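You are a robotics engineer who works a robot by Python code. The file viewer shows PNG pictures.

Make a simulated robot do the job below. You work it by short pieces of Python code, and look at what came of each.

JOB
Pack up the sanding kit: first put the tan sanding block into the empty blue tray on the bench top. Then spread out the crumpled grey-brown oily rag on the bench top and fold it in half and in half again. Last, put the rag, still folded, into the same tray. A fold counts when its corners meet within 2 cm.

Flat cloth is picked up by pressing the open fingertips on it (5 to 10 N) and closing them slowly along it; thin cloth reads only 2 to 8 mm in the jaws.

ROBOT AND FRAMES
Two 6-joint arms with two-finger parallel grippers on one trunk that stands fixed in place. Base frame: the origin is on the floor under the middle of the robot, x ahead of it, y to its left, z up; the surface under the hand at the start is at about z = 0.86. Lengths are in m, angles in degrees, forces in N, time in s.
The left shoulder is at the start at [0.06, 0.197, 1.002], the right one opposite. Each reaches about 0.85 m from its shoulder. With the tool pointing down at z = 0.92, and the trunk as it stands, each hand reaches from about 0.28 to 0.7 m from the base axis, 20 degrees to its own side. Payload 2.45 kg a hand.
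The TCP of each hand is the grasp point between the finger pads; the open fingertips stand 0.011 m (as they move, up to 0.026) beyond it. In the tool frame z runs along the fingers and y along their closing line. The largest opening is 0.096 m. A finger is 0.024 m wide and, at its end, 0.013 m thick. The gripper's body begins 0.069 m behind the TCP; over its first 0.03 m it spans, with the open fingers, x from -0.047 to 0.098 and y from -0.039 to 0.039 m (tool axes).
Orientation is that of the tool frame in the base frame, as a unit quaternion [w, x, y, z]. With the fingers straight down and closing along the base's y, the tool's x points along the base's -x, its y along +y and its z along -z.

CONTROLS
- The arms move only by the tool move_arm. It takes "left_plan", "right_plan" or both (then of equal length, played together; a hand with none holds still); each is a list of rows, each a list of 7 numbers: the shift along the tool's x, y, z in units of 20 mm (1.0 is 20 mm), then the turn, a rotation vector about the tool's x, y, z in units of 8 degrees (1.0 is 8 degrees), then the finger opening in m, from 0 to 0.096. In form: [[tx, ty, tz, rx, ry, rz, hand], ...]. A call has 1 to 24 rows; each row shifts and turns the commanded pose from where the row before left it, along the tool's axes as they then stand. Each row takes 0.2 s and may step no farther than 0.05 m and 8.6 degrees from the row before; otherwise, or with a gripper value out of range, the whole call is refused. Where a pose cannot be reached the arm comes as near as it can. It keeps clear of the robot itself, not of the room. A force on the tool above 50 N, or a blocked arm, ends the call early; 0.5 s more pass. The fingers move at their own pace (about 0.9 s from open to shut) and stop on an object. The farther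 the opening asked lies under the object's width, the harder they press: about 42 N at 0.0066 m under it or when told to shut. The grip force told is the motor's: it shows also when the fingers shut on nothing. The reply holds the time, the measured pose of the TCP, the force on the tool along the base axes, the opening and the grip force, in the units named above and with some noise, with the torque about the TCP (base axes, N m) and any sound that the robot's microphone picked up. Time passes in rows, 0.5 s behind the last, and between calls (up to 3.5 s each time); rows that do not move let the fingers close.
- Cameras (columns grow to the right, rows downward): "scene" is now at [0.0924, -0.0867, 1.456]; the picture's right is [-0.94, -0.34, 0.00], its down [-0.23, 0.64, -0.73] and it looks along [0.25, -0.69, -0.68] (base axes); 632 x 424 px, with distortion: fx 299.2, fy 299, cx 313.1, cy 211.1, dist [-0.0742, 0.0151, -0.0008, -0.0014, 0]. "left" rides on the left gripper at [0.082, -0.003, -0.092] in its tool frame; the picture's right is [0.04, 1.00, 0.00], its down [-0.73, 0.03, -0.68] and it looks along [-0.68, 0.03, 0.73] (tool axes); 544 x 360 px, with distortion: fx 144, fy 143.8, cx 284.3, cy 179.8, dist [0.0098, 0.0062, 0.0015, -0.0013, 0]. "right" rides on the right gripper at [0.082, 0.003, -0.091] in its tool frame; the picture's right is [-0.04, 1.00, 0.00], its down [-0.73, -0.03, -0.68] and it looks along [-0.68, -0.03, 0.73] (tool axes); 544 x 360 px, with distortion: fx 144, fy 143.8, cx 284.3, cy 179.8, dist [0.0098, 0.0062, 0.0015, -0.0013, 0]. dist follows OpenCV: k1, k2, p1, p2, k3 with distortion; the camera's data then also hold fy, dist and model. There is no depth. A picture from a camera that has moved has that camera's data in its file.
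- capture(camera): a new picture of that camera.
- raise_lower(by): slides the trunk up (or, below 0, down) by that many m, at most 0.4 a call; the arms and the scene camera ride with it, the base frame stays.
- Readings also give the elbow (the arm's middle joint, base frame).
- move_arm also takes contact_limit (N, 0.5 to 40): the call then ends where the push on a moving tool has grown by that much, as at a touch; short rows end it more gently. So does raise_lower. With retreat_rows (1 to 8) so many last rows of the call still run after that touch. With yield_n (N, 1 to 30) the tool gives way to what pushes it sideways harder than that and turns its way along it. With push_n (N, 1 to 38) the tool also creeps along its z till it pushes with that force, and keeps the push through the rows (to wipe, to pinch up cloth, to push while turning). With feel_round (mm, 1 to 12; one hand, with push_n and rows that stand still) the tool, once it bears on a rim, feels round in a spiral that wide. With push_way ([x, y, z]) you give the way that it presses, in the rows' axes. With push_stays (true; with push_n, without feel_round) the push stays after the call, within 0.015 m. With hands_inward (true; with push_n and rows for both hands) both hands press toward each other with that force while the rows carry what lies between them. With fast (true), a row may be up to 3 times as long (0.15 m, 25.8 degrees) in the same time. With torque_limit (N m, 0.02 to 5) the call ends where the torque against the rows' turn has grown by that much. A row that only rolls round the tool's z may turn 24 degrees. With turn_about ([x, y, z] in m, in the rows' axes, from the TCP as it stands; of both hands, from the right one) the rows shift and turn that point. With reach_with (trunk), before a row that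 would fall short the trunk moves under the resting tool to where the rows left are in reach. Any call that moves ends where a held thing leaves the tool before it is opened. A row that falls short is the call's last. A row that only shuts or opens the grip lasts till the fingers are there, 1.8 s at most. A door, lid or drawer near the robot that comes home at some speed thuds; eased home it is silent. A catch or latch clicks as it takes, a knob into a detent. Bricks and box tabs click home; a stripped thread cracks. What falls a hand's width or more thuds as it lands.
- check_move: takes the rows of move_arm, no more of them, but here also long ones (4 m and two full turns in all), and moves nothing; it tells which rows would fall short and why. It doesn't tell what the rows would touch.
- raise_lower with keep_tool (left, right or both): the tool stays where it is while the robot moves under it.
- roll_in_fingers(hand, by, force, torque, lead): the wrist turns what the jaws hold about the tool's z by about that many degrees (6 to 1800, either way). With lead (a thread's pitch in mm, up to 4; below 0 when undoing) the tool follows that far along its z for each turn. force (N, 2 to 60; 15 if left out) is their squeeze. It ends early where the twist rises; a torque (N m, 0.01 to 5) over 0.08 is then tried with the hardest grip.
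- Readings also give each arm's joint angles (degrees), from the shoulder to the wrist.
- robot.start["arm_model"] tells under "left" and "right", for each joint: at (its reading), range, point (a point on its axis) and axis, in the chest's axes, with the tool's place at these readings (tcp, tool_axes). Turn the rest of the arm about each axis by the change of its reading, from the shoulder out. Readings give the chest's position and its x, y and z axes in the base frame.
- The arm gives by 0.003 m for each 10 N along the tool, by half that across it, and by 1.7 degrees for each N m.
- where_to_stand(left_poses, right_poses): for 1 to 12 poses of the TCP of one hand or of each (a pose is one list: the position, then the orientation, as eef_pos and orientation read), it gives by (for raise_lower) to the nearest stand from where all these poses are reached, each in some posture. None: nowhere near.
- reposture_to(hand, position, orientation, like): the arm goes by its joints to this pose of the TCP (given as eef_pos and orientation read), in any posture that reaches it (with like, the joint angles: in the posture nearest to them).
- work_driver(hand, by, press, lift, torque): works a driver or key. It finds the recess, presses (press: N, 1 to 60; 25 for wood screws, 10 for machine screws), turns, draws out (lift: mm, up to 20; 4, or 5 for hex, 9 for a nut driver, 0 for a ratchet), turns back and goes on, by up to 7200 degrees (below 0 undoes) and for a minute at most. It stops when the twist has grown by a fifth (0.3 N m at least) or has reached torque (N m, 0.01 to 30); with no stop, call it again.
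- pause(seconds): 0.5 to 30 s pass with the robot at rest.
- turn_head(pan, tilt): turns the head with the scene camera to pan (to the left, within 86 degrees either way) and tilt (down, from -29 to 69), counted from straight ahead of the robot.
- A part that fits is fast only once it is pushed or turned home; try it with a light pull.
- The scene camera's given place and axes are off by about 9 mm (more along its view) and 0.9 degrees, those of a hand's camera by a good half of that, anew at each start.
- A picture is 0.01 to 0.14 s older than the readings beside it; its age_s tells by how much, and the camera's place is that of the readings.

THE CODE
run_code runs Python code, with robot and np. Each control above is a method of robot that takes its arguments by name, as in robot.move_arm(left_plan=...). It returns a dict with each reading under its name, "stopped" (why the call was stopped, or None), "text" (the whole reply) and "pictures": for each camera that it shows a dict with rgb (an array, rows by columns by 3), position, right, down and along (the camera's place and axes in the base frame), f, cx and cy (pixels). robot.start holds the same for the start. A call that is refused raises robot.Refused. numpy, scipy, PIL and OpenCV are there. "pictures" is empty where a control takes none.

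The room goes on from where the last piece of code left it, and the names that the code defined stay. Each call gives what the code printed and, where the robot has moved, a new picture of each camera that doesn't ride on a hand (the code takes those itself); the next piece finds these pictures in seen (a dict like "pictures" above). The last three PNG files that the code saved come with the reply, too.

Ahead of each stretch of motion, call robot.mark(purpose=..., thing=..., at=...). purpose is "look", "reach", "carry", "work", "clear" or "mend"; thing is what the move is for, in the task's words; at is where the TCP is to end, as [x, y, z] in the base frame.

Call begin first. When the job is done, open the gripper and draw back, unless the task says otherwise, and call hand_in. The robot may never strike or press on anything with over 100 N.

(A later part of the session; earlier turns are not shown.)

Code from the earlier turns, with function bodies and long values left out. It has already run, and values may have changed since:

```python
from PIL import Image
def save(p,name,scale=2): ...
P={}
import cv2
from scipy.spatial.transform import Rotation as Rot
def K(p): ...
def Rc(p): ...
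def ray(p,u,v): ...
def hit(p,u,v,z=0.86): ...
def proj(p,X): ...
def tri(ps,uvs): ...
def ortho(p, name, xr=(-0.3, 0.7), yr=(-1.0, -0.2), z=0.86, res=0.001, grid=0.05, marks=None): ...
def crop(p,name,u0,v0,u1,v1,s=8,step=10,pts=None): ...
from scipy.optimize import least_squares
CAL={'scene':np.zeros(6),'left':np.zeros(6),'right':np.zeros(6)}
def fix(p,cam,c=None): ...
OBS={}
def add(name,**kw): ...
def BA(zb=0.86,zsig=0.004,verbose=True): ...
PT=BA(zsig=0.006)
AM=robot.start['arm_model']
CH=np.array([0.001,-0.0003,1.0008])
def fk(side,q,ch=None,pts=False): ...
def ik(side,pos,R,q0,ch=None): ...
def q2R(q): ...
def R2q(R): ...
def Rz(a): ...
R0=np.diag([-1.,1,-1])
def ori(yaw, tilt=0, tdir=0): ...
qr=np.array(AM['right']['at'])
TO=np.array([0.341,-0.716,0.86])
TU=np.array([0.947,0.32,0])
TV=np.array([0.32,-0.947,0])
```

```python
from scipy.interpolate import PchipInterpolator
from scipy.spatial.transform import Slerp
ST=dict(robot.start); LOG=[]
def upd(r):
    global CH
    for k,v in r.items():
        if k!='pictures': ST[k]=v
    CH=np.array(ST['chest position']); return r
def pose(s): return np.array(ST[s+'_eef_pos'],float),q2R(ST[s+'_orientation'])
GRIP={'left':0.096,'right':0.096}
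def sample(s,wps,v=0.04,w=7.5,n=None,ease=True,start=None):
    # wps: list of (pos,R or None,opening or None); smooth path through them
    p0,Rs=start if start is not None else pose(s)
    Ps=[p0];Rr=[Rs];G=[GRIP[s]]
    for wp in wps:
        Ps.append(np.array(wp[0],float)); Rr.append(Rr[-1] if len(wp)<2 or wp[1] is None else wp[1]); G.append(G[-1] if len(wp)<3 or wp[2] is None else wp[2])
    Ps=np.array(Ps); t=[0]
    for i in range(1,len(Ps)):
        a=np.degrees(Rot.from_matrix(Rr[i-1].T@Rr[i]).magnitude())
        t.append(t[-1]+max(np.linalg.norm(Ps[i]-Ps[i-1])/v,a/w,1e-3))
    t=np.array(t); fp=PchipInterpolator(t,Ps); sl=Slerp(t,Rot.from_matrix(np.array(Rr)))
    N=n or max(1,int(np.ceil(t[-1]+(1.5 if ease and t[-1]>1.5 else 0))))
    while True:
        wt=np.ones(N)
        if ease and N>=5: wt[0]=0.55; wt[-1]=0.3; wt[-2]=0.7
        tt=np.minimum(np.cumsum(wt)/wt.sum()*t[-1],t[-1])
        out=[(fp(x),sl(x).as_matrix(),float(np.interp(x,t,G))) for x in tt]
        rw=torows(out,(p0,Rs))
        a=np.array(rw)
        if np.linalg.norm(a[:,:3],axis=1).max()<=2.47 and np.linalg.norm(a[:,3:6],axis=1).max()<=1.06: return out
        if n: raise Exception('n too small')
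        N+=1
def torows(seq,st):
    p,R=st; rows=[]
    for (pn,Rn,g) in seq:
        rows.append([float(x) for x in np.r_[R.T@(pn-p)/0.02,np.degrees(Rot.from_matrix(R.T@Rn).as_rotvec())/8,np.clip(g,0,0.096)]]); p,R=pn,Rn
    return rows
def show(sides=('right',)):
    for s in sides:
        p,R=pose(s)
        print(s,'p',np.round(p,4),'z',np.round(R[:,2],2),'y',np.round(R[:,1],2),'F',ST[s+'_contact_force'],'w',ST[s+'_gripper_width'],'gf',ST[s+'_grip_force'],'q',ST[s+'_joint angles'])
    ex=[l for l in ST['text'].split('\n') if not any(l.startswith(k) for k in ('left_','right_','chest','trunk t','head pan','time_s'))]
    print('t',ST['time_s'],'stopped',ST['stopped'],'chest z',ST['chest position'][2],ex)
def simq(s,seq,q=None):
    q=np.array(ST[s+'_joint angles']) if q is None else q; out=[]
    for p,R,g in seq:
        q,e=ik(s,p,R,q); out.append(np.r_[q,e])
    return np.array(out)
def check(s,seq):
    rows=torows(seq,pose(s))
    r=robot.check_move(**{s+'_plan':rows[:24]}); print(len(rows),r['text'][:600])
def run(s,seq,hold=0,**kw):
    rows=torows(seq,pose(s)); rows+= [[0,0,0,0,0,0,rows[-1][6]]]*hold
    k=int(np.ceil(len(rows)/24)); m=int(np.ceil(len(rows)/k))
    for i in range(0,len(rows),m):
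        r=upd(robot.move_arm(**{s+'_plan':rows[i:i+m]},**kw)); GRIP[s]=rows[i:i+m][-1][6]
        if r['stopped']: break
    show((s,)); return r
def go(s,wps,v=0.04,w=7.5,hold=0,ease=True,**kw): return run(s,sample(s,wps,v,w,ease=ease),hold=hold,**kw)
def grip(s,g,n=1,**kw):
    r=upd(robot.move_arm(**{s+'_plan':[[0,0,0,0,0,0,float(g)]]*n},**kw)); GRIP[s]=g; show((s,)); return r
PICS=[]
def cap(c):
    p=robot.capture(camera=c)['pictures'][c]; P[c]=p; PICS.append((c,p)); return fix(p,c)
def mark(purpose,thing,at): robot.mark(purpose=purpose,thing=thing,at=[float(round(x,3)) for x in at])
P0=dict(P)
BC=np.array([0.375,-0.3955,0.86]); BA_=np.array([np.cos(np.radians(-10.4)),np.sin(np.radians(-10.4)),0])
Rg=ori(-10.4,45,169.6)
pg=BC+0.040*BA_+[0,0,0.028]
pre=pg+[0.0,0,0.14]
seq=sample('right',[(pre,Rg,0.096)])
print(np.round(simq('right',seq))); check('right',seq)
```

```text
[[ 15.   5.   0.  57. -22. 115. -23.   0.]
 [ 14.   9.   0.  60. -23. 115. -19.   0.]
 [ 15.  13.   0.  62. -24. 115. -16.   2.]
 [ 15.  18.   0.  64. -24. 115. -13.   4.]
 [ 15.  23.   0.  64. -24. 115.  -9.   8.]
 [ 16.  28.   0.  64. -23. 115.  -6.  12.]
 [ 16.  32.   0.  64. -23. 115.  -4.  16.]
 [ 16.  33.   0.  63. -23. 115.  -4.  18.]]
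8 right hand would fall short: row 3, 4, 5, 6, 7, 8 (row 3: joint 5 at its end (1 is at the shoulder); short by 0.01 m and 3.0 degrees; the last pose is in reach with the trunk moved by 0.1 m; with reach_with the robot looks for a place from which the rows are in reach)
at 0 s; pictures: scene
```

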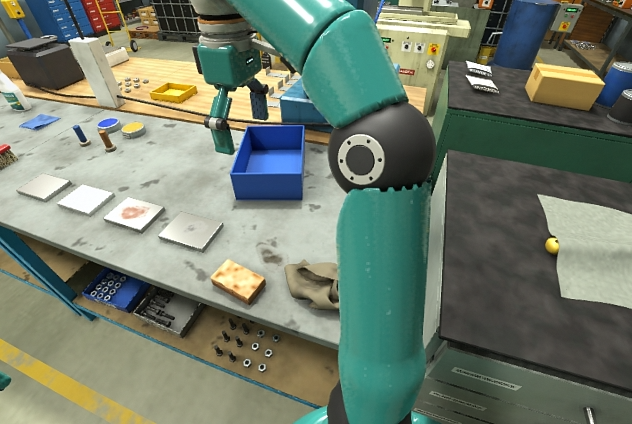

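```python
np.set_printoptions(suppress=True,linewidth=200)
pre=pg+[0.0,0,0.10]; Rpre=ori(-10.4,36,169.6)
s1=sample('right',[(pre,Rpre,0.09)])
s2=sample('right',[(pg+[0,0,0.04],ori(-10.4,44,169.6),0.088),(pg,Rg,0.085)],start=(pre,Rpre))
def carry(yaw): return ori(yaw,45,yaw+180)
pt=TO+0.078*TU+0.165*TV+[0,0,0.032]
s3=sample('right',[(pg+[0,0,0.05],carry(-8)),([0.42,-0.47,1.0],carry(25)),([0.42,-0.62,1.03],carry(70)),(pt-0.04*TV+[0,0,0.13],carry(108.7)),(pt-0.005*TV+[0,0,0.05],None),(pt,None)],start=(pg,Rg))
Q=simq('right',s1+s2+s3)
for (p,R,g),q in zip(s1+s2+s3,Q): print(np.round(p,3),np.round(q))
check('right',s1+s2)
```

```text
[ 0.337 -0.437  1.219] [ 15.   4.   0.  58. -22. 113. -23.   0.]
[ 0.348 -0.433  1.186] [ 15.   6.   0.  64. -22. 111. -19.   0.]
[ 0.359 -0.428  1.153] [ 15.   9.   0.  67. -22. 109. -16.   0.]
[ 0.37  -0.423  1.12 ] [ 16.  13.   0.  70. -22. 108. -13.   0.]
[ 0.381 -0.418  1.087] [ 16.  18.   0.  71. -22. 108. -10.   0.]
[ 0.392 -0.413  1.054] [ 17.  23.   0.  71. -22. 107.  -8.   0.]
[ 0.403 -0.408  1.021] [ 18.  29.   0.  69. -22. 108.  -5.   0.]
[ 0.411 -0.404  0.998] [ 18.  33.   0.  67. -22. 109.  -4.   0.]
[ 0.414 -0.403  0.988] [ 18.  35.   0.  66. -22. 109.  -3.   0.]
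[ 0.414 -0.403  0.963] [ 19.  38.   0.  66. -22. 109.  -3.   0.]
[ 0.414 -0.403  0.938] [ 20.  42.   0.  65. -22. 109.  -3.   0.]
[ 0.414 -0.403  0.913] [ 21.  45.   0.  65. -23. 108.  -2.   0.]
[ 0.414 -0.403  0.888] [ 22.  48.   0.  65. -23. 106.  -2.   0.]
[ 0.414 -0.403  0.913] [ 21.  46.   0.  65. -23. 109.  -3.   0.]
[ 0.414 -0.403  0.944] [ 19.  43.   0.  64. -25. 112.  -6.   0.]
[ 0.415 -0.411  0.963] [ 17.  42.   0.  63. -30. 114. -12.   0.]
[ 0.417 -0.427  0.978] [ 16.  41.   0.  63. -35. 114. -20.   0.]
[ 0.419 -0.447  0.99 ] [ 16.  40.   0.  63. -40. 113. -28.   0.]
[ 0.42  -0.467  0.999] [ 16.  39.   0.  64. -45. 111. -35.   0.]
[ 0.42  -0.486  1.006] [ 16.  36.   0.  66. -50. 107. -42.   0.]
[ 0.42  -0.507  1.013] [ 16.  34.   0.  69. -54. 103. -48.   0.]
[ 0.42  -0.531  1.019] [ 18.  32.   0.  71. -57.  98. -55.   0.]
[ 0.42  -0.556  1.025] [ 19.  29.   0.  73. -61.  92. -61.   0.]
[ 0.42  -0.584  1.028] [ 21.  27.   0.  75. -63.  86. -68.   0.]
[ 0.42  -0.612  1.03 ] [ 24.  25.   0.  77. -65.  78. -74.   0.]
[ 0.421 -0.644  1.03 ] [ 28.  24.   0.  77. -67.  70. -82.   0.]
[ 0.427 -0.683  1.029] [ 33.  25.   0.  73. -66.  62. -92.   0.]
[ 0.435 -0.725  1.028] [  37.   27.    0.   67.  -62.   55. -104.    0.]
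[ 0.444 -0.765  1.026] [  42.   31.    0.   58.  -54.   49. -119.    0.]
[ 0.452 -0.797  1.024] [  46.   36.    0.   47.  -43.   45. -137.    0.]
[ 0.458 -0.819  1.014] [  48.   41.    0.   37.  -35.   46. -148.    0.]
[ 0.464 -0.836  0.974] [  50.   48.    0.   30.  -34.   45. -150.    0.]
[ 0.467 -0.844  0.932] [  51.   53.    0.   29.  -34.   42. -149.    0.]
[ 0.468 -0.847  0.904] [  52.   55.    0.   29.  -35.   39. -147.    0.]
[ 0.468 -0.847  0.892] [  52.   56.    0.   30.  -36.   38. -146.    0.]
13 every row is in reach
at 0 s; pictures: scene
```

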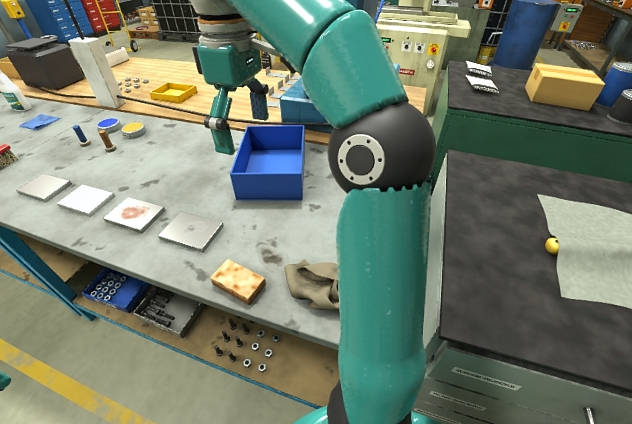

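```python
mark('reach','tan sanding block',pg)
run('right',s1)
pr=cap('right'); save(pr,'r.png')
ortho(pr,'o_right.png',xr=(0.1,0.6),yr=(-0.6,-0.25),z=0.887,res=0.0005,marks=[PT['b%d'%i] for i in (1,2,3,4)])
```

```text
right p [ 0.4148 -0.4024  0.9874] z [-0.58  0.11 -0.81] y [0.18 0.98 0.  ] F [0.7, 0.4, -0.1] w 0.0897 gf 0.0 q [18.1, 35.0, 0.0, 65.8, -21.7, 109.7, -3.1]
t 2.3 stopped None chest z 1.0008 ["right joints allow a turn about the tool's z of: [170.0, -160.0]"]
at 2 s; pictures: scene, r.png, o_right.png
```

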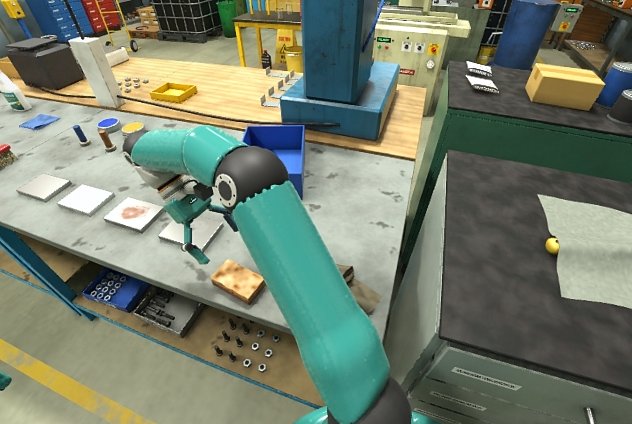

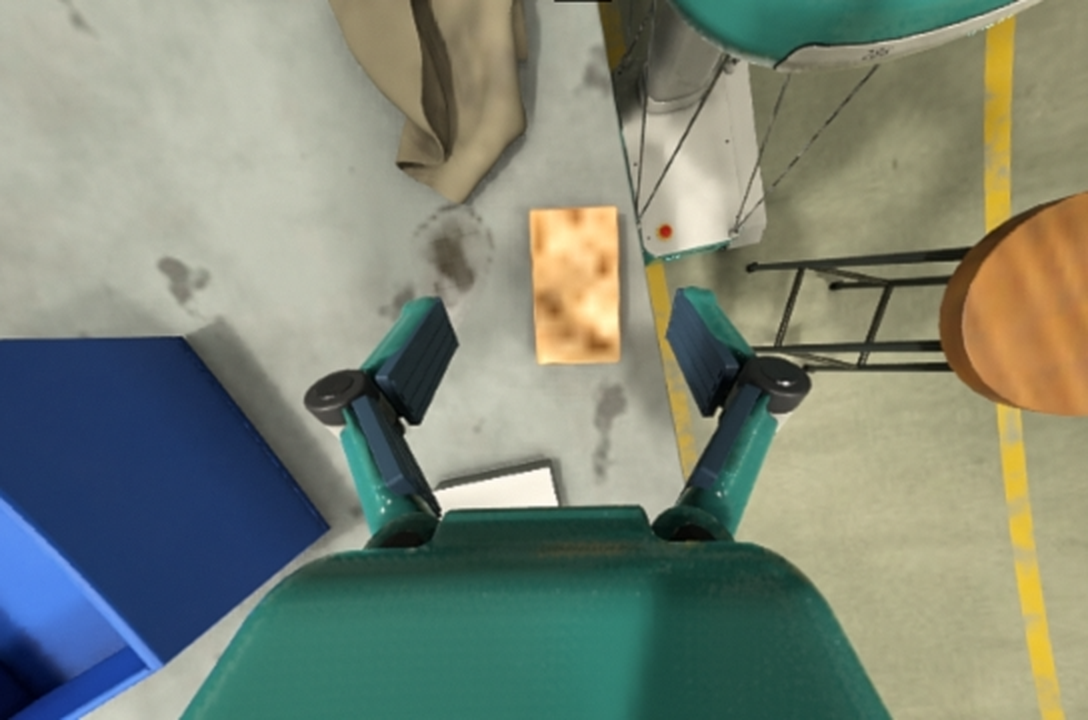

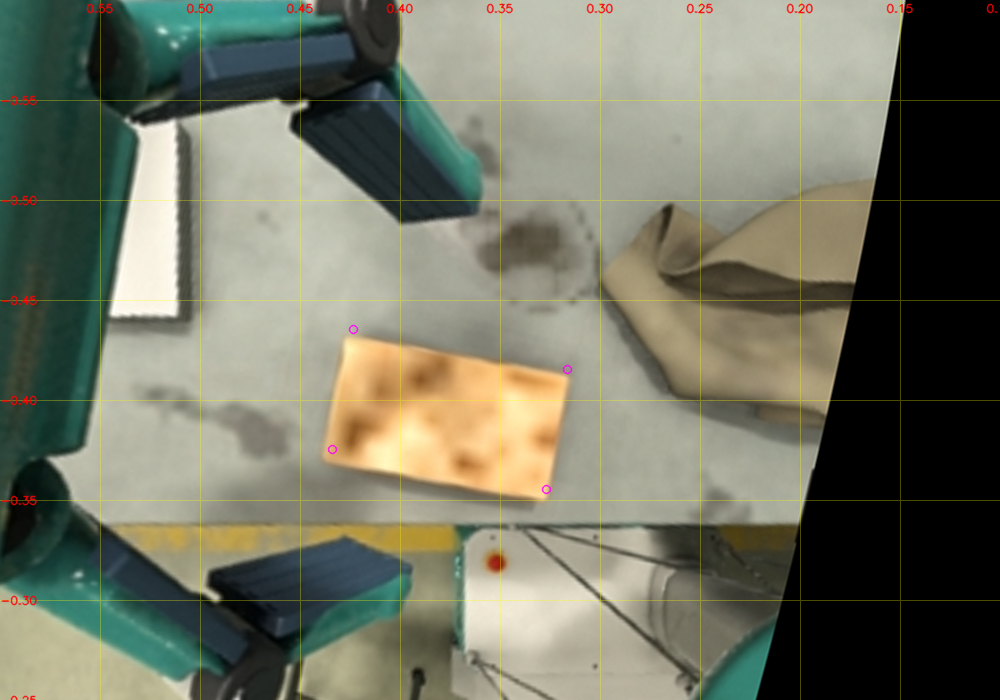

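```python
add('b1',right=(268.7,181)); add('b2',right=(309.2,180.3)); add('b3',right=(308.3,103)); add('b4',right=(264.5,104.7))
add('g_t1',right=(165,263.3)); add('g_t2',right=(91.5,168)); add('g_s1',right=(239,213.5)); add('g_s2',right=(305.2,201.5))
PT=BA(zsig=0.006)
ps=cap('scene')
ortho(ps,'o_scene.png',xr=(-0.15,0.65),yr=(-1.1,-0.25))
crop(P['right'],'b.png',60,0,360,290,s=4)
```

```text
scene [-0.2  0.2  9.1] [-0.8   0.32  0.76]
left [1.7 1.4 1.4] [-0.21  0.1  -0.19]
right [-1.7  2.2 10.9] [-0.32  0.85  0.29]
z 0.8599980726854852 rms 5.735599985424377
pA [ 0.5149 -0.5385  0.8753] [[-0.2, -0.4], [0.0, 0.2], [0.1, -0.5]]
pB [ 0.5156 -0.4418  0.8742] [[-0.1, 0.1], [-0.1, -0.0], [-0.1, -0.0]]
pC [ 0.6523 -0.4405  0.8739] [[-0.1, -0.3], [0.1, -0.1], [0.1, -0.3]]
pD [ 0.6513 -0.5387  0.8755] [[0.1, -0.1], [0.1, -0.4], [0.0, 0.4]]
b1 [ 0.4292 -0.43    0.8868] [[-0.1, 0.1], [-0.0, -0.1], [-0.0, -0.3], [0.1, 0.4]]
b2 [ 0.4401 -0.3707  0.887 ] [[-0.3, -0.5], [0.2, -0.1], [0.2, 0.1], [-0.2, -0.3]]
b3 [ 0.334  -0.3515  0.8906] [[0.2, 0.2], [0.5, 0.6], [-0.3, -0.1]]
b4 [ 0.3226 -0.4108  0.8886] [[0.5, -0.2], [0.6, 0.1], [-0.0, 0.2]]
g_t1 [ 0.5372 -0.6476  0.86  ] [[0.7, -0.0], [-0.3, -0.2], [-0.2, 0.2], [0.7, 0.4]]
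g_t2 [ 0.3491 -0.709   0.8602] [[0.5, 0.4], [-0.2, -0.3], [0.2, 0.5]]
t2 [ 0.3477 -0.705   0.9617] [[-0.7, 0.1], [-0.2, -0.3]]
t3 [ 0.432  -0.9498  0.9712] [[-0.0, 0.0], [-0.0, -0.0]]
t4 [ 0.6284 -0.9113  0.9554] [[0.2, 0.1], [0.0, 0.3]]
g_s1 [ 0.4564 -0.5574  0.8597] [[-8.5, -0.0], [3.9, 7.0], [-36.6, -3.2]]
g_s2 [ 0.4792 -0.3811  0.86  ] [[0.2, 0.2], [0.5, -0.0], [-0.1, 0.5], [-0.3, -0.1]]
g_s3 [ 0.6919 -0.5063  0.8601] [[0.3, 0.1], [-0.2, -0.1], [0.3, 0.3]]
g_s4 [ 0.3449 -0.7744  0.86  ] [[-0.1, 0.1], [-0.1, 0.0]]
at 2 s; pictures: o_scene.png, b.png
```

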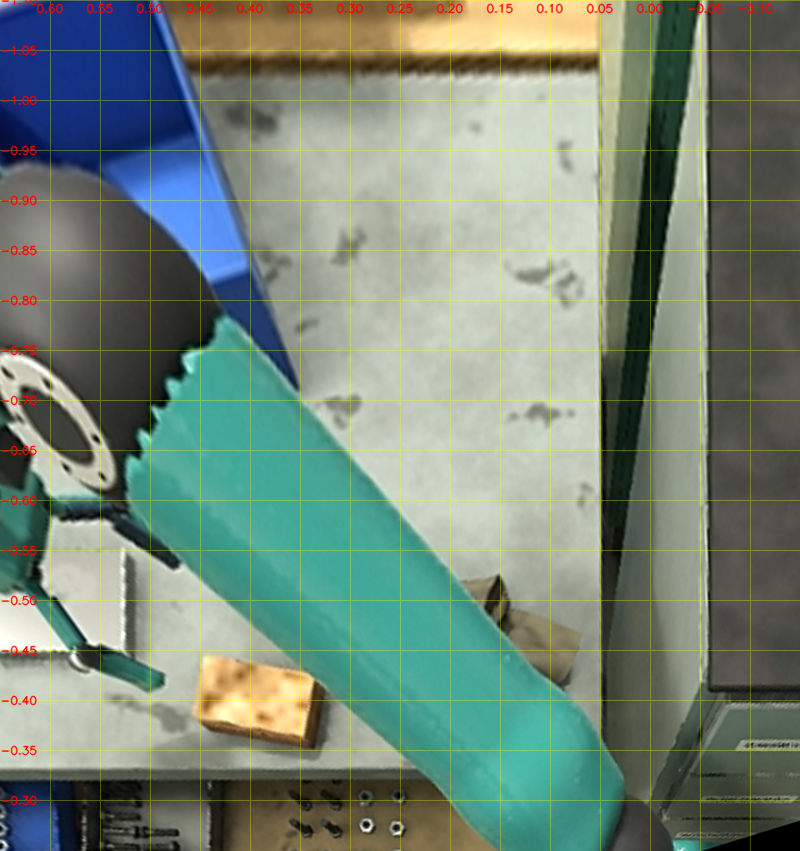

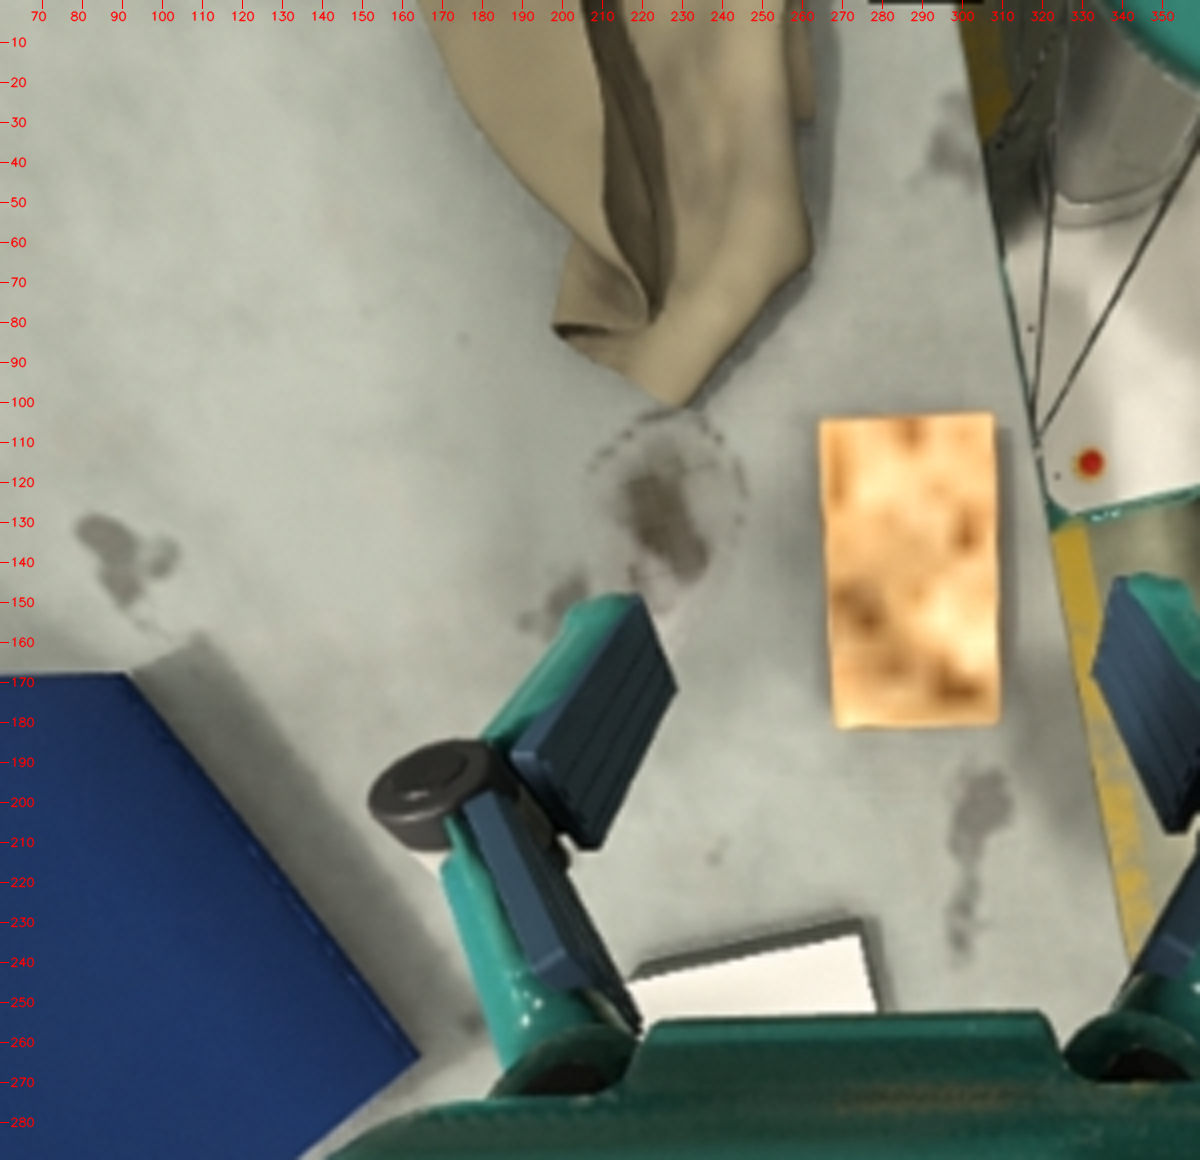

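```python
OBS['g_s1']=OBS['g_s1'][:2]
for c in CAL: CAL[c]=np.zeros(6)
PT=BA(zsig=0.006)
p_,R_=pose('right')
for cal in (np.zeros(6),CAL['right']):
    pp=fix(P['right'],'right',cal)
    for uv,sg in [((219,148),-1),((228.7,172),-1),((338,144),1),((332.3,167.5),1)]:
        d=R_.T@ray(pp,*uv); o=R_.T@(pp['position']-p_); t=(sg*0.0897/2-o[1])/d[1]; print(np.round(o+t*d,4))
```

```text
scene [-0.4  0.2  7.4] [-0.72  0.42  0.79]
left [1.3 1.4 1.5] [-0.24  0.02 -0.21]
right [-1.2  2.7 10.2] [-0.28  0.7   0.23]
z 0.8613962013609643 rms 0.5805743230414825
pA [ 0.5148 -0.5397  0.8758] [[-0.2, -0.4], [0.0, 0.3], [0.1, -0.6]]
pB [ 0.5155 -0.4427  0.8746] [[-0.1, 0.1], [-0.1, 0.0], [-0.0, -0.0]]
pC [ 0.6522 -0.4416  0.8744] [[-0.1, -0.3], [0.1, -0.0], [0.1, -0.3]]
pD [ 0.6512 -0.54    0.8761] [[0.1, -0.1], [0.1, -0.4], [0.0, 0.3]]
b1 [ 0.4291 -0.4305  0.8877] [[-0.3, 0.1], [0.2, 0.0], [0.0, -0.3], [-0.2, 0.2]]
b2 [ 0.44   -0.3711  0.8878] [[-0.4, -0.5], [0.4, 0.0], [0.2, 0.1], [-0.4, -0.5]]
b3 [ 0.3339 -0.3518  0.8907] [[0.1, 0.3], [0.6, 0.7], [-0.5, -0.1]]
b4 [ 0.3225 -0.4113  0.8886] [[0.4, -0.1], [0.7, 0.2], [-0.2, 0.1]]
g_t1 [ 0.537  -0.6479  0.8614] [[0.5, 0.0], [-0.1, -0.1], [-0.2, 0.3], [0.4, 0.2]]
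g_t2 [ 0.349  -0.7098  0.8614] [[0.2, 0.3], [0.0, -0.1], [-0.0, 0.2]]
t2 [ 0.3472 -0.7062  0.9624] [[-0.8, 0.1], [-0.3, -0.3]]
t3 [ 0.4323 -0.9539  0.971 ] [[-0.1, 0.0], [-0.0, -0.0]]
t4 [ 0.6266 -0.9112  0.958 ] [[0.2, 0.1], [0.0, 0.2]]
g_s1 [ 0.4328 -0.5655  0.8614] [[0.2, -0.0], [0.2, 0.2]]
g_s2 [ 0.479  -0.3814  0.8614] [[0.1, 0.2], [0.7, 0.1], [-0.2, 0.6], [-0.3, -0.2]]
g_s3 [ 0.6912 -0.5069  0.8614] [[0.2, 0.1], [-0.1, -0.1], [0.1, 0.2]]
g_s4 [ 0.3441 -0.7754  0.8614] [[-0.1, 0.0], [-0.1, -0.1]]
[ 0.032  -0.0448 -0.0028]
[ 0.0096 -0.0448 -0.0024]
[0.0231 0.0448 0.0125]
[-0.0013  0.0449  0.0128]
[ 0.0226 -0.0448  0.0027]
[ 0.0002 -0.0448  0.0031]
[0.0139 0.0448 0.0174]
[-0.0103  0.0448  0.0173]
at 2 s; pictures: none, as the robot has not moved
```

```python
def two(p,name):
    crop(p,'_1.png',180,135,245,225,s=9,step=5); crop(p,'_2.png',320,135,385,225,s=9,step=5)
    a=np.hstack([np.array(Image.open('_1.png')),np.array(Image.open('_2.png'))]); Image.fromarray(a).save(name)
    import os; os.remove('_1.png'); os.remove('_2.png')
two(P0['right'],'a.png'); two(P['right'],'b.png'); two(P0['left'],'c.png')
```

```text
at 2 s; pictures: a.png, b.png, c.png
```

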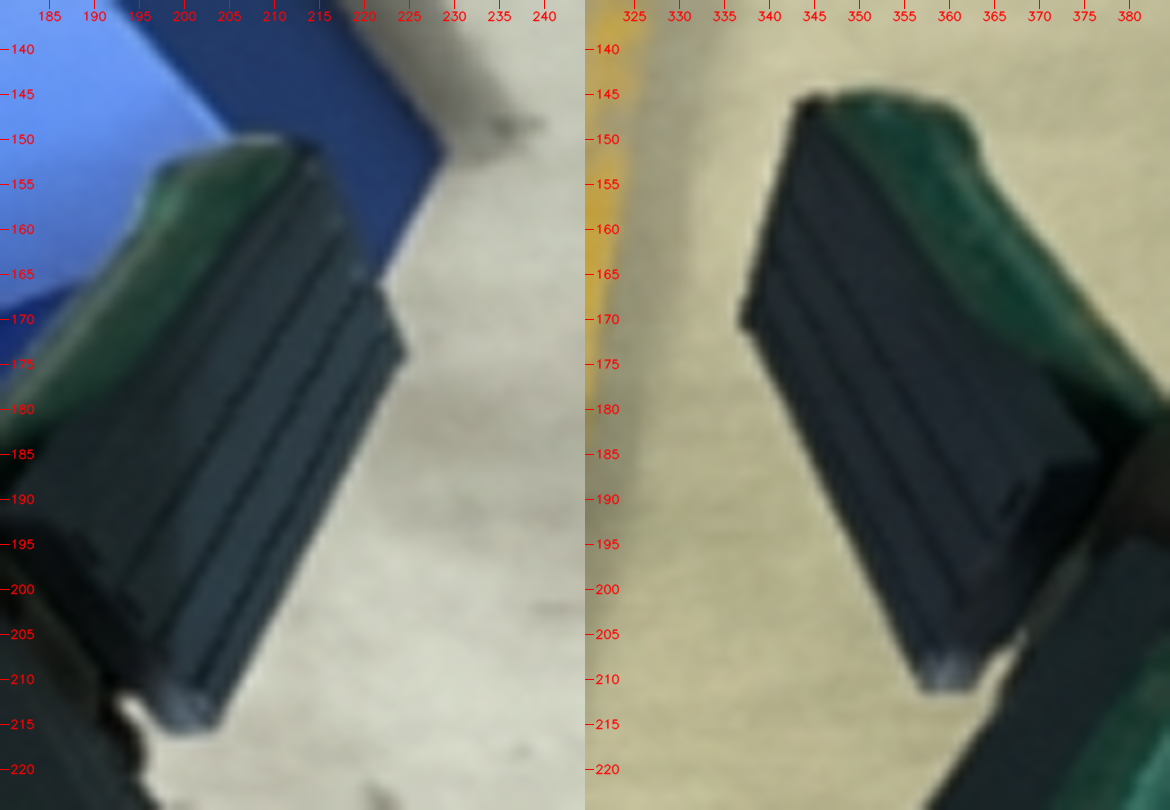

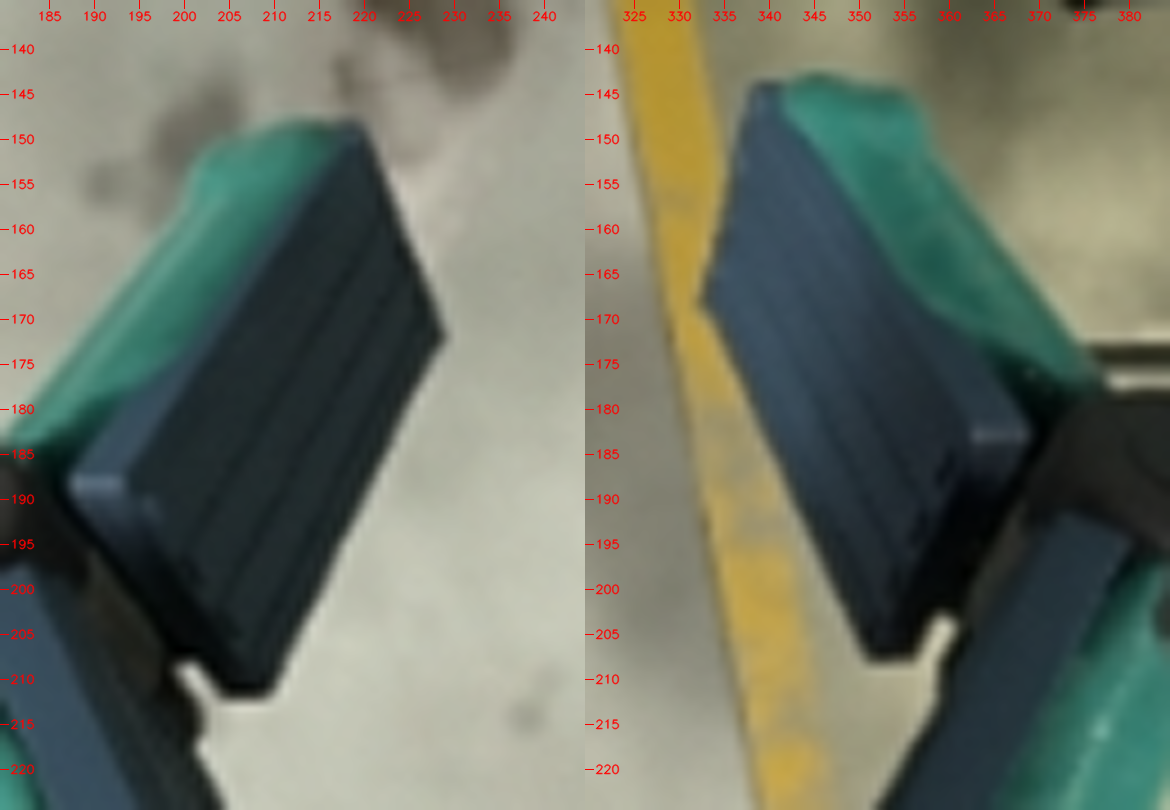

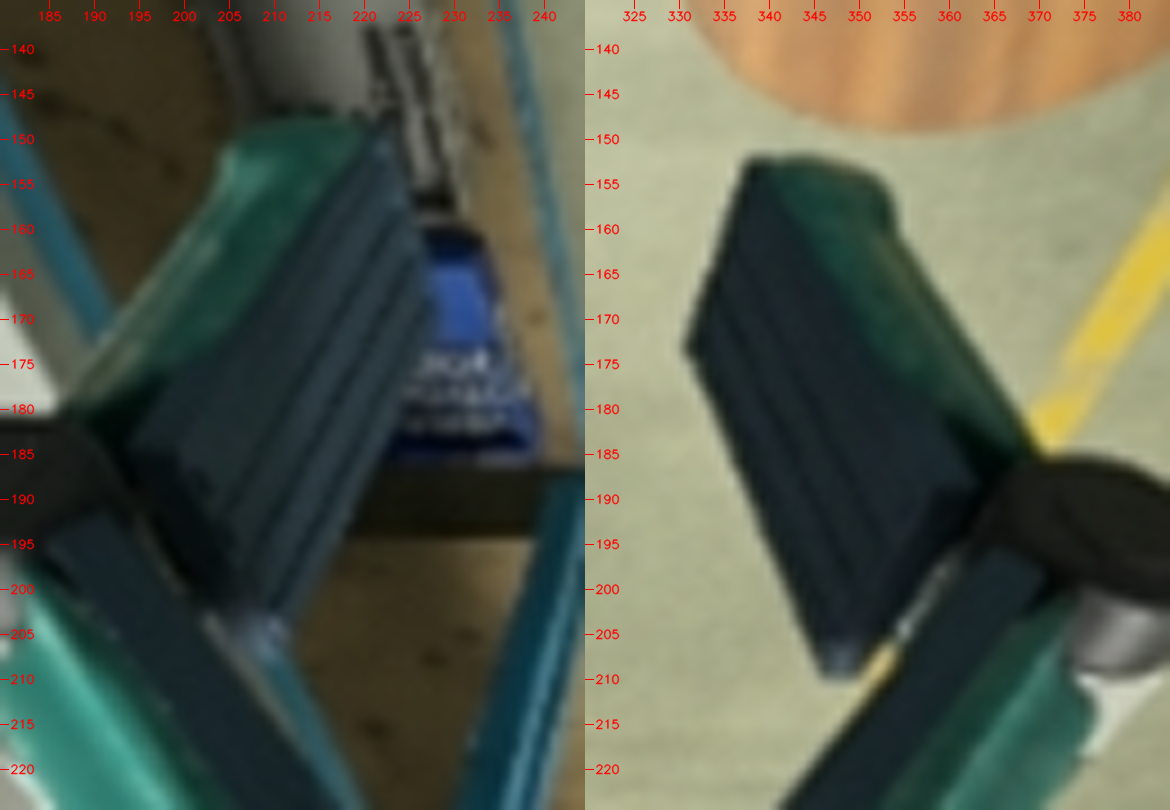

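```python
AM_={}
# pad corners: (cam, pic, tool pose, width, [(uv, sx, sy, base?)], index of tip depth)
FING=[('right',P0['right'],(np.array(robot.start['right_eef_pos']),q2R(robot.start['right_orientation'])),0.096,[((215,150.3),1,-1,0),((224.8,174.3),-1,-1,0),((343,145.7),1,1,0),((336.6,170.3),-1,1,0),((203.7,216),-1,-1,1),((356.8,211.3),-1,1,1)],0),
('right',P['right'],pose('right'),0.0897,[((219.7,148),1,-1,0),((229.2,172),-1,-1,0),((338,143.7),1,1,0),((332.1,168),-1,1,0),((209.7,212),-1,-1,1),((351,208),-1,1,1),((193,188.3),1,-1,1),((362.5,183),1,1,1)],1),
('left',P0['left'],(np.array(robot.start['left_eef_pos']),q2R(robot.start['left_orientation'])),0.096,[((222.7,148),1,-1,0),((337.5,152),1,1,0),((330.5,173.3),-1,1,0),((211.5,206.5),-1,-1,1),((345.7,210),-1,1,1)],0)]
def BA(zb=0.86,zsig=0.004,verbose=True):
    names=list(OBS); cams=['scene','left','right']
    X0=[tri([fix(p,c) for c,p,uv in OBS[n]],[uv for c,p,uv in OBS[n]])[0] for n in names]
    sig={'scene':np.r_[0.004,0.004,0.009,[np.radians(0.55)]*3],'left':np.r_[0.003,0.003,0.007,[np.radians(0.4)]*3]}; sig['right']=sig['left']
    def f(x):
        C={c:x[6*i:6*i+6] for i,c in enumerate(cams)}; z=x[18]; g=x[19:24]; X=x[24:].reshape(-1,3); r=[]
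        for c in cams: r+=list(C[c]/sig[c])
        r.append((z-zb)/zsig); cache={}
        r+=[(g[0]-0.011)/0.0007,(g[1]-0.0135)/0.002,(g[2]-0.0115)/0.0007,(g[3]-0.04)/0.01,g[4]/0.0005]
        for c,p,(tp,tR),w,L,k in FING:
            pp=fix(p,c,C[c])
            for uv,sx,sy,b in L:
                r+=list((proj(pp,tp+tR@np.array([sx*g[2],sy*(w/2+g[4]),g[k]-b*g[3]]))[0]-uv)/0.7)
        for n,Xi in zip(names,X):
            for c,p,uv in OBS[n]:
                if id(p) not in cache: cache[id(p)]=fix(p,c,C[c])
                r+=list((proj(cache[id(p)],Xi)[0]-uv)/0.6)
            if n.startswith('g_'): r.append((Xi[2]-z)/0.0005)
        return np.array(r)
    x0=np.r_[np.concatenate([CAL[c] for c in cams]),zb,0.011,0.0135,0.0115,0.04,0,np.ravel(X0)]
    s=least_squares(f,x0,loss='soft_l1',f_scale=2,x_scale=0.01)
    for i,c in enumerate(cams): CAL[c]=s.x[6*i:6*i+6]; print(c,np.round(CAL[c][:3]*1000,1),np.round(np.degrees(CAL[c][3:]),2))
    print('z',s.x[18],'g',np.round(s.x[19:24],4),'rms',np.sqrt(np.mean(s.fun**2)),'fing',np.round(s.fun[24:24+38]*0.7,1))
    PT=dict(zip(names,s.x[24:].reshape(-1,3)))
    if verbose:
        for n in names: print(n,np.round(PT[n],4),[np.round(proj(fix(p,c),PT[n])[0]-uv,1).tolist() for c,p,uv in OBS[n]])
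    return PT
PT=BA(zsig=0.005)
```

```text
scene [-3.5  0.9  9.2] [-0.94  0.36  0.84]
left [1.6 7.2 3.3] [-0.01  0.37  0.23]
right [ 2.2  7.3 16.2] [0.22 0.58 0.26]
z 0.8567120982917726 g [0.0113 0.0117 0.0115 0.0426 0.0004] rms 0.7101451420007516 fing [-1.1 -0.4 -1.  -1.   0.6 -0.4  0.4 -0.8 -0.2  0.2 -0.8  0.4  0.1  0.4 -0.4 -0.4  0.7  0.1  0.8 -0.2  1.1  1.  -0.7  0.4  1.8  0.3 -0.7 -0.3 -0.4  0.1  0.4  0.1  0.4 -0.5  0.2  0.7 -0.7 -0.2]
pA [ 0.5185 -0.5376  0.8716] [[-0.2, -0.4], [-0.0, 0.2], [0.1, -0.5]]
pB [ 0.5193 -0.4406  0.871 ] [[-0.2, 0.0], [-0.1, 0.0], [-0.0, -0.1]]
pC [ 0.6564 -0.4396  0.8701] [[-0.0, -0.3], [0.1, 0.1], [0.1, -0.4]]
pD [ 0.6554 -0.5382  0.8712] [[0.2, 0.0], [0.1, -0.3], [0.0, 0.4]]
b1 [ 0.4327 -0.428   0.8848] [[-0.4, -0.0], [0.2, -0.1], [0.1, -0.3], [-0.2, 0.1]]
b2 [ 0.4437 -0.3692  0.8846] [[-0.4, -0.7], [0.2, -0.1], [0.3, -0.0], [-0.3, -0.5]]
b3 [ 0.338  -0.3498  0.8864] [[-0.1, 0.4], [0.3, 0.6], [-0.4, -0.2]]
b4 [ 0.3265 -0.4091  0.8843] [[0.2, 0.0], [0.5, 0.1], [-0.2, 0.1]]
g_t1 [ 0.5399 -0.6447  0.8566] [[0.5, 0.4], [0.3, -0.4], [-0.2, 0.2], [0.2, 0.5]]
g_t2 [ 0.3524 -0.7078  0.8567] [[0.2, 0.3], [0.4, -0.2], [-0.2, 0.3]]
t2 [ 0.3525 -0.7079  0.9549] [[-0.9, 0.2], [-0.3, -0.3]]
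t3 [ 0.4421 -0.9698  0.9561] [[0.1, -0.0], [0.0, 0.0]]
t4 [ 0.6326 -0.9127  0.9508] [[0.1, 0.1], [0.0, 0.1]]
g_s1 [ 0.4368 -0.5637  0.8567] [[0.2, -0.0], [0.2, 0.2]]
g_s2 [ 0.4827 -0.3797  0.8568] [[0.3, 0.2], [0.5, -0.1], [0.1, 0.3], [-0.3, 0.0]]
g_s3 [ 0.6954 -0.5049  0.8567] [[0.3, 0.2], [-0.0, 0.1], [0.1, 0.3]]
g_s4 [ 0.3474 -0.7745  0.8567] [[0.0, -0.2], [0.1, -0.1]]
at 2 s; pictures: none, as the robot has not moved
```

```python
ZB=0.857
BC=np.array([0.3852,-0.389,ZB]); pg=BC+0.038*BA_+[0,0,0.029]
TO=np.array([0.3524,-0.7078,ZB]); a=np.radians(18.7); TU=np.array([np.cos(a),np.sin(a),0]); TV=np.array([np.sin(a),-np.cos(a),0])
mark('reach','tan sanding block',pg)
go('right',[(pg+[0,0,0.04],ori(-10.4,44,169.6),0.086),(pg,Rg,0.08)],v=0.03)
grip('right',0.052)
pr=cap('right'); save(pr,'r.png')
```

```text
right p [ 0.4208 -0.3948  0.8882] z [-0.7   0.13 -0.71] y [ 0.18  0.98 -0.  ] F [-0.4, 0.4, 0.6] w 0.0796 gf 0.1 q [21.0, 48.7, 0.0, 63.5, -22.3, 107.0, -1.2]
t 4.9 stopped None chest z 1.0008 ["right joints allow a turn about the tool's z of: [170.0, -170.0]"]
right p [ 0.4215 -0.3946  0.8887] z [-0.7   0.13 -0.71] y [ 0.18  0.98 -0.  ] F [0.6, 0.0, 0.4] w 0.062 gf 38.9 q [20.9, 48.7, 0.0, 63.5, -22.3, 107.1, -1.1]
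t 6.0 stopped None chest z 1.0008 ["right joints allow a turn about the tool's z of: [170.0, -170.0]"]
at 6 s; pictures: scene, r.png
```

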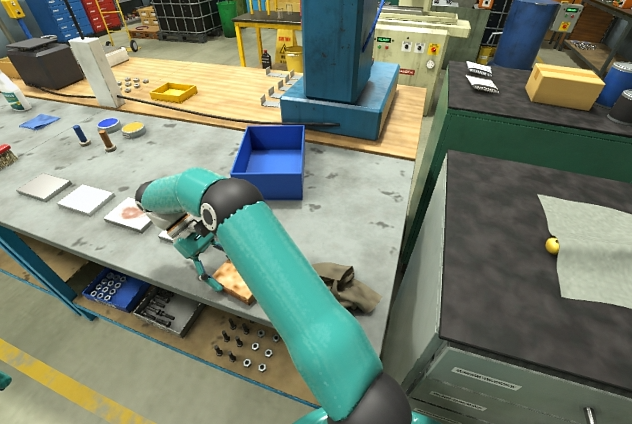

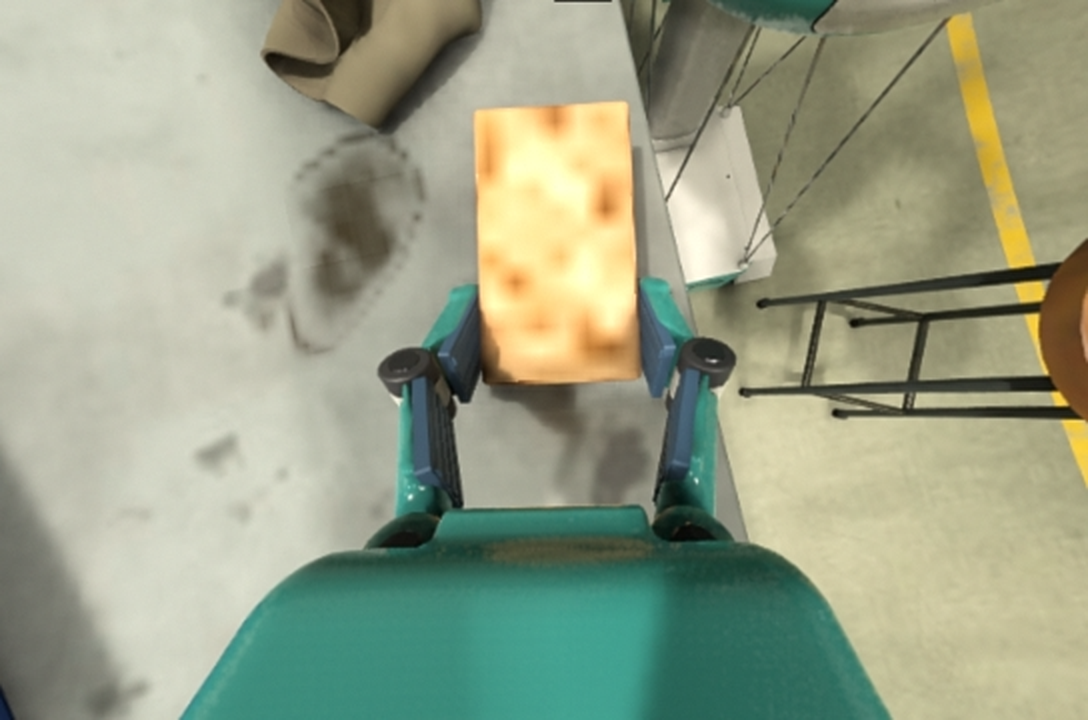

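```python
pg,_=pose('right')
pt=TO+0.078*TU+0.165*TV+[0,0,0.036]
over=pt-0.025*TV+[0,0,0.115]
s3=sample('right',[(pg+[0,0,0.05],carry(-8)),([0.425,-0.47,1.0],carry(25)),([0.425,-0.62,1.03],carry(70)),(over-0.04*TV+[0,0,0.02],carry(102)),(over,carry(108.7))],w=8)
Q=simq('right',s3+sample('right',[(pt,None)],start=s3[-1][:2])); print(np.round(Q[[2,3,4,5,-7,-6,-5,-1]])); check('right',s3)
```

```text
[[  16.   43.    0.   62.  -30.  115.  -12.    0.]
 [  15.   42.    0.   61.  -36.  115.  -21.    0.]
 [  15.   41.    0.   61.  -41.  114.  -29.    0.]
 [  16.   39.    0.   62.  -47.  111.  -37.    0.]
 [  46.   40.    0.   40.  -40.   47. -142.    0.]
 [  47.   44.    0.   34.  -36.   47. -147.    0.]
 [  48.   45.    0.   35.  -37.   45. -146.    0.]
 [  51.   56.    0.   30.  -38.   38. -144.    0.]]
18 every row is in reach
at 6 s; pictures: scene
```

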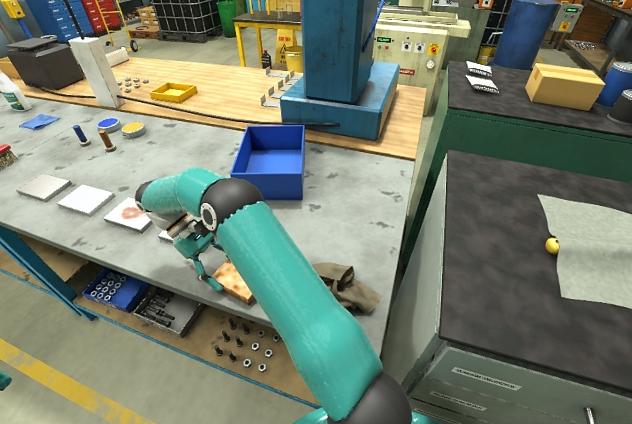

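```python
mark('carry','tan sanding block',pt)
run('right',s3)
pr=cap('right'); save(pr,'r.png')
TC=[TO+u*TU+v*TV+[0,0,0.098] for u,v in [(0,0),(0.198,0),(0.198,0.277),(0,0.277)]]
ortho(pr,'o_right.png',xr=(0.25,0.75),yr=(-1.05,-0.58),z=ZB+0.098,res=0.0005,marks=TC)
```

```text
right p [ 0.4744 -0.816   1.0065] z [ 0.24 -0.67 -0.7 ] y [-0.94 -0.33 -0.  ] F [0.6, 0.0, -0.3] w 0.062 gf 38.8 q [46.9, 44.1, 0.0, 33.0, -35.3, 47.2, -148.5]
t 10.0 stopped None chest z 1.0008 ["right joints allow a turn about the tool's z of: [320.0, -20.0]"]
at 10 s; pictures: scene, r.png, o_right.png
```

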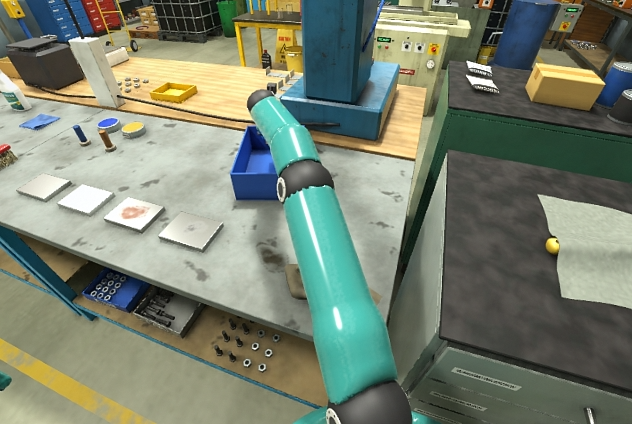

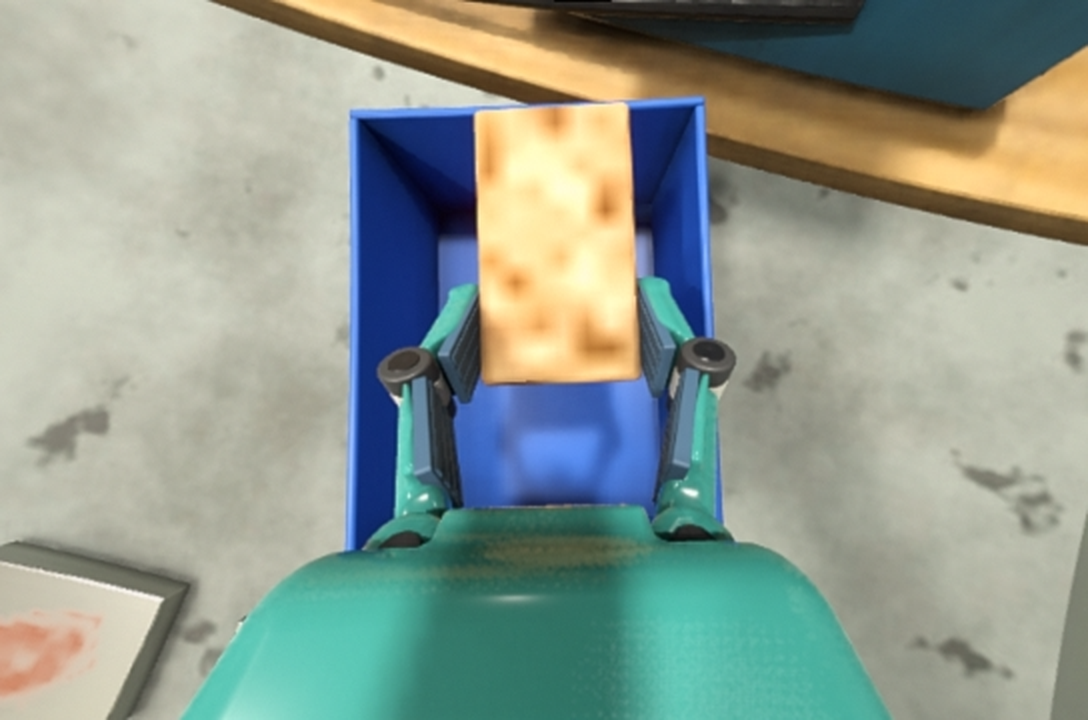

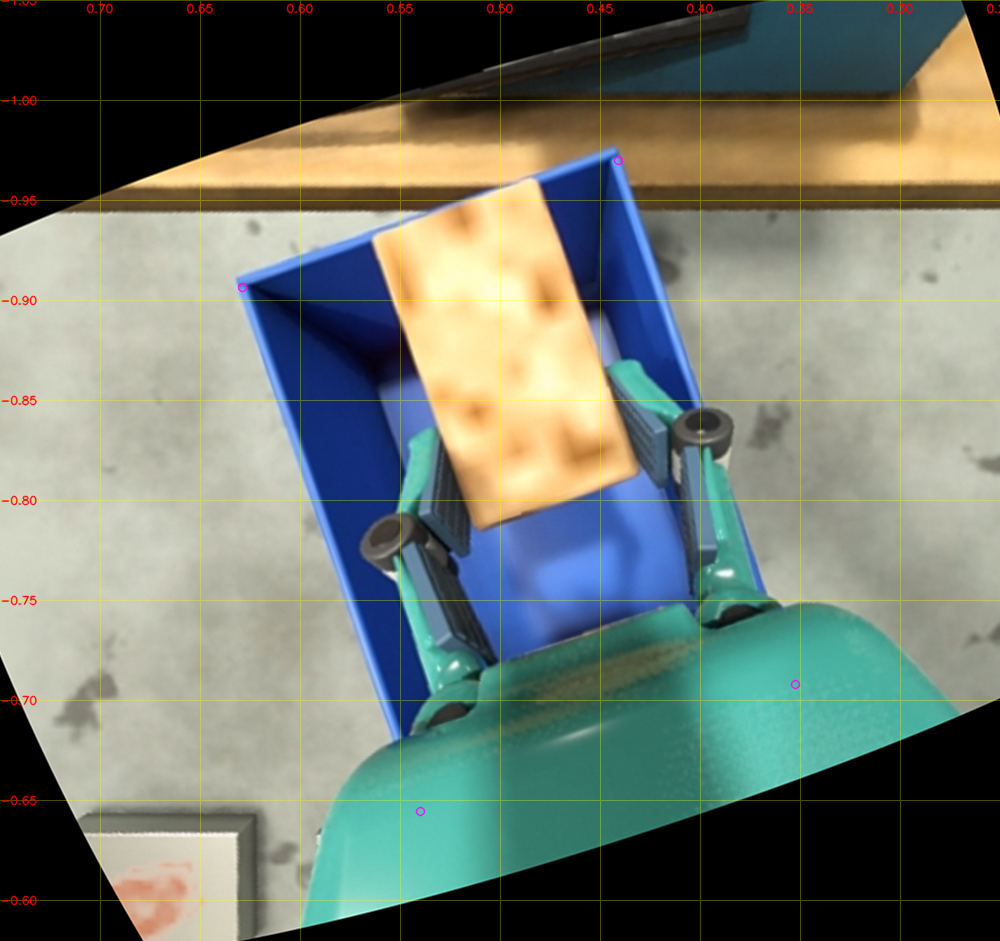

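```python
pt=TO+0.078*TU+0.171*TV+[0,0,0.036]
Rt=carry(108.7)
mark('carry','tan sanding block',pt)
sq=sample('right',[(pt-0.006*TV+[0,0,0.065],Rt),(pt+[0,0,0.012],Rt)],v=0.03)
print(np.round(simq('right',sq)[-1]))
r=run('right',sq)
if not r['stopped'] and abs(ST['right_contact_force'][2])<3:
    go('right',[(pt+[0,0,-0.008],Rt)],v=0.004,ease=False,contact_limit=3)
pr=cap('right'); save(pr,'r.png')
```

```text
[  50.   62.    0.   15.  -32.   46. -152.    0.]
right p [ 0.4775 -0.8352  0.9647] z [ 0.22 -0.67 -0.71] y [-0.95 -0.32 -0.  ] F [-0.6, 0.1, -1.3] w 0.062 gf 39.5 q [48.7, 56.3, 0.0, 15.1, -31.4, 51.4, -153.5]
t 11.2 stopped None chest z 1.001 ['right hand out of reach, approached as far as the arm can: row 3 (row 3: the arm is stretched; short by 0.011 m and 0.0 degrees)', "right joints allow a turn about the tool's z of: [330.0, -20.0]"]
right p [ 0.4816 -0.8451  0.8941] z [ 0.23 -0.67 -0.7 ] y [-0.95 -0.32 -0.  ] F [-0.4, -0.4, 1.7] w 0.062 gf 38.7 q [50.7, 60.4, 0.0, 20.0, -33.6, 42.5, -149.7]
t 15.9 stopped stopped in row 21 (right hand): the force on the tool changed by as much as was asked; the commanded pose now lies on the row's line, as far along as the tool got chest z 1.0006 ["right joints allow a turn about the tool's z of: [320.0, -20.0]", "stopped in row 21 (right hand): the force on the tool changed by as much as was asked; the commanded pose now lies on the row's line, as far along as the tool got"]
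at 16 s; pictures: scene, r.png
```

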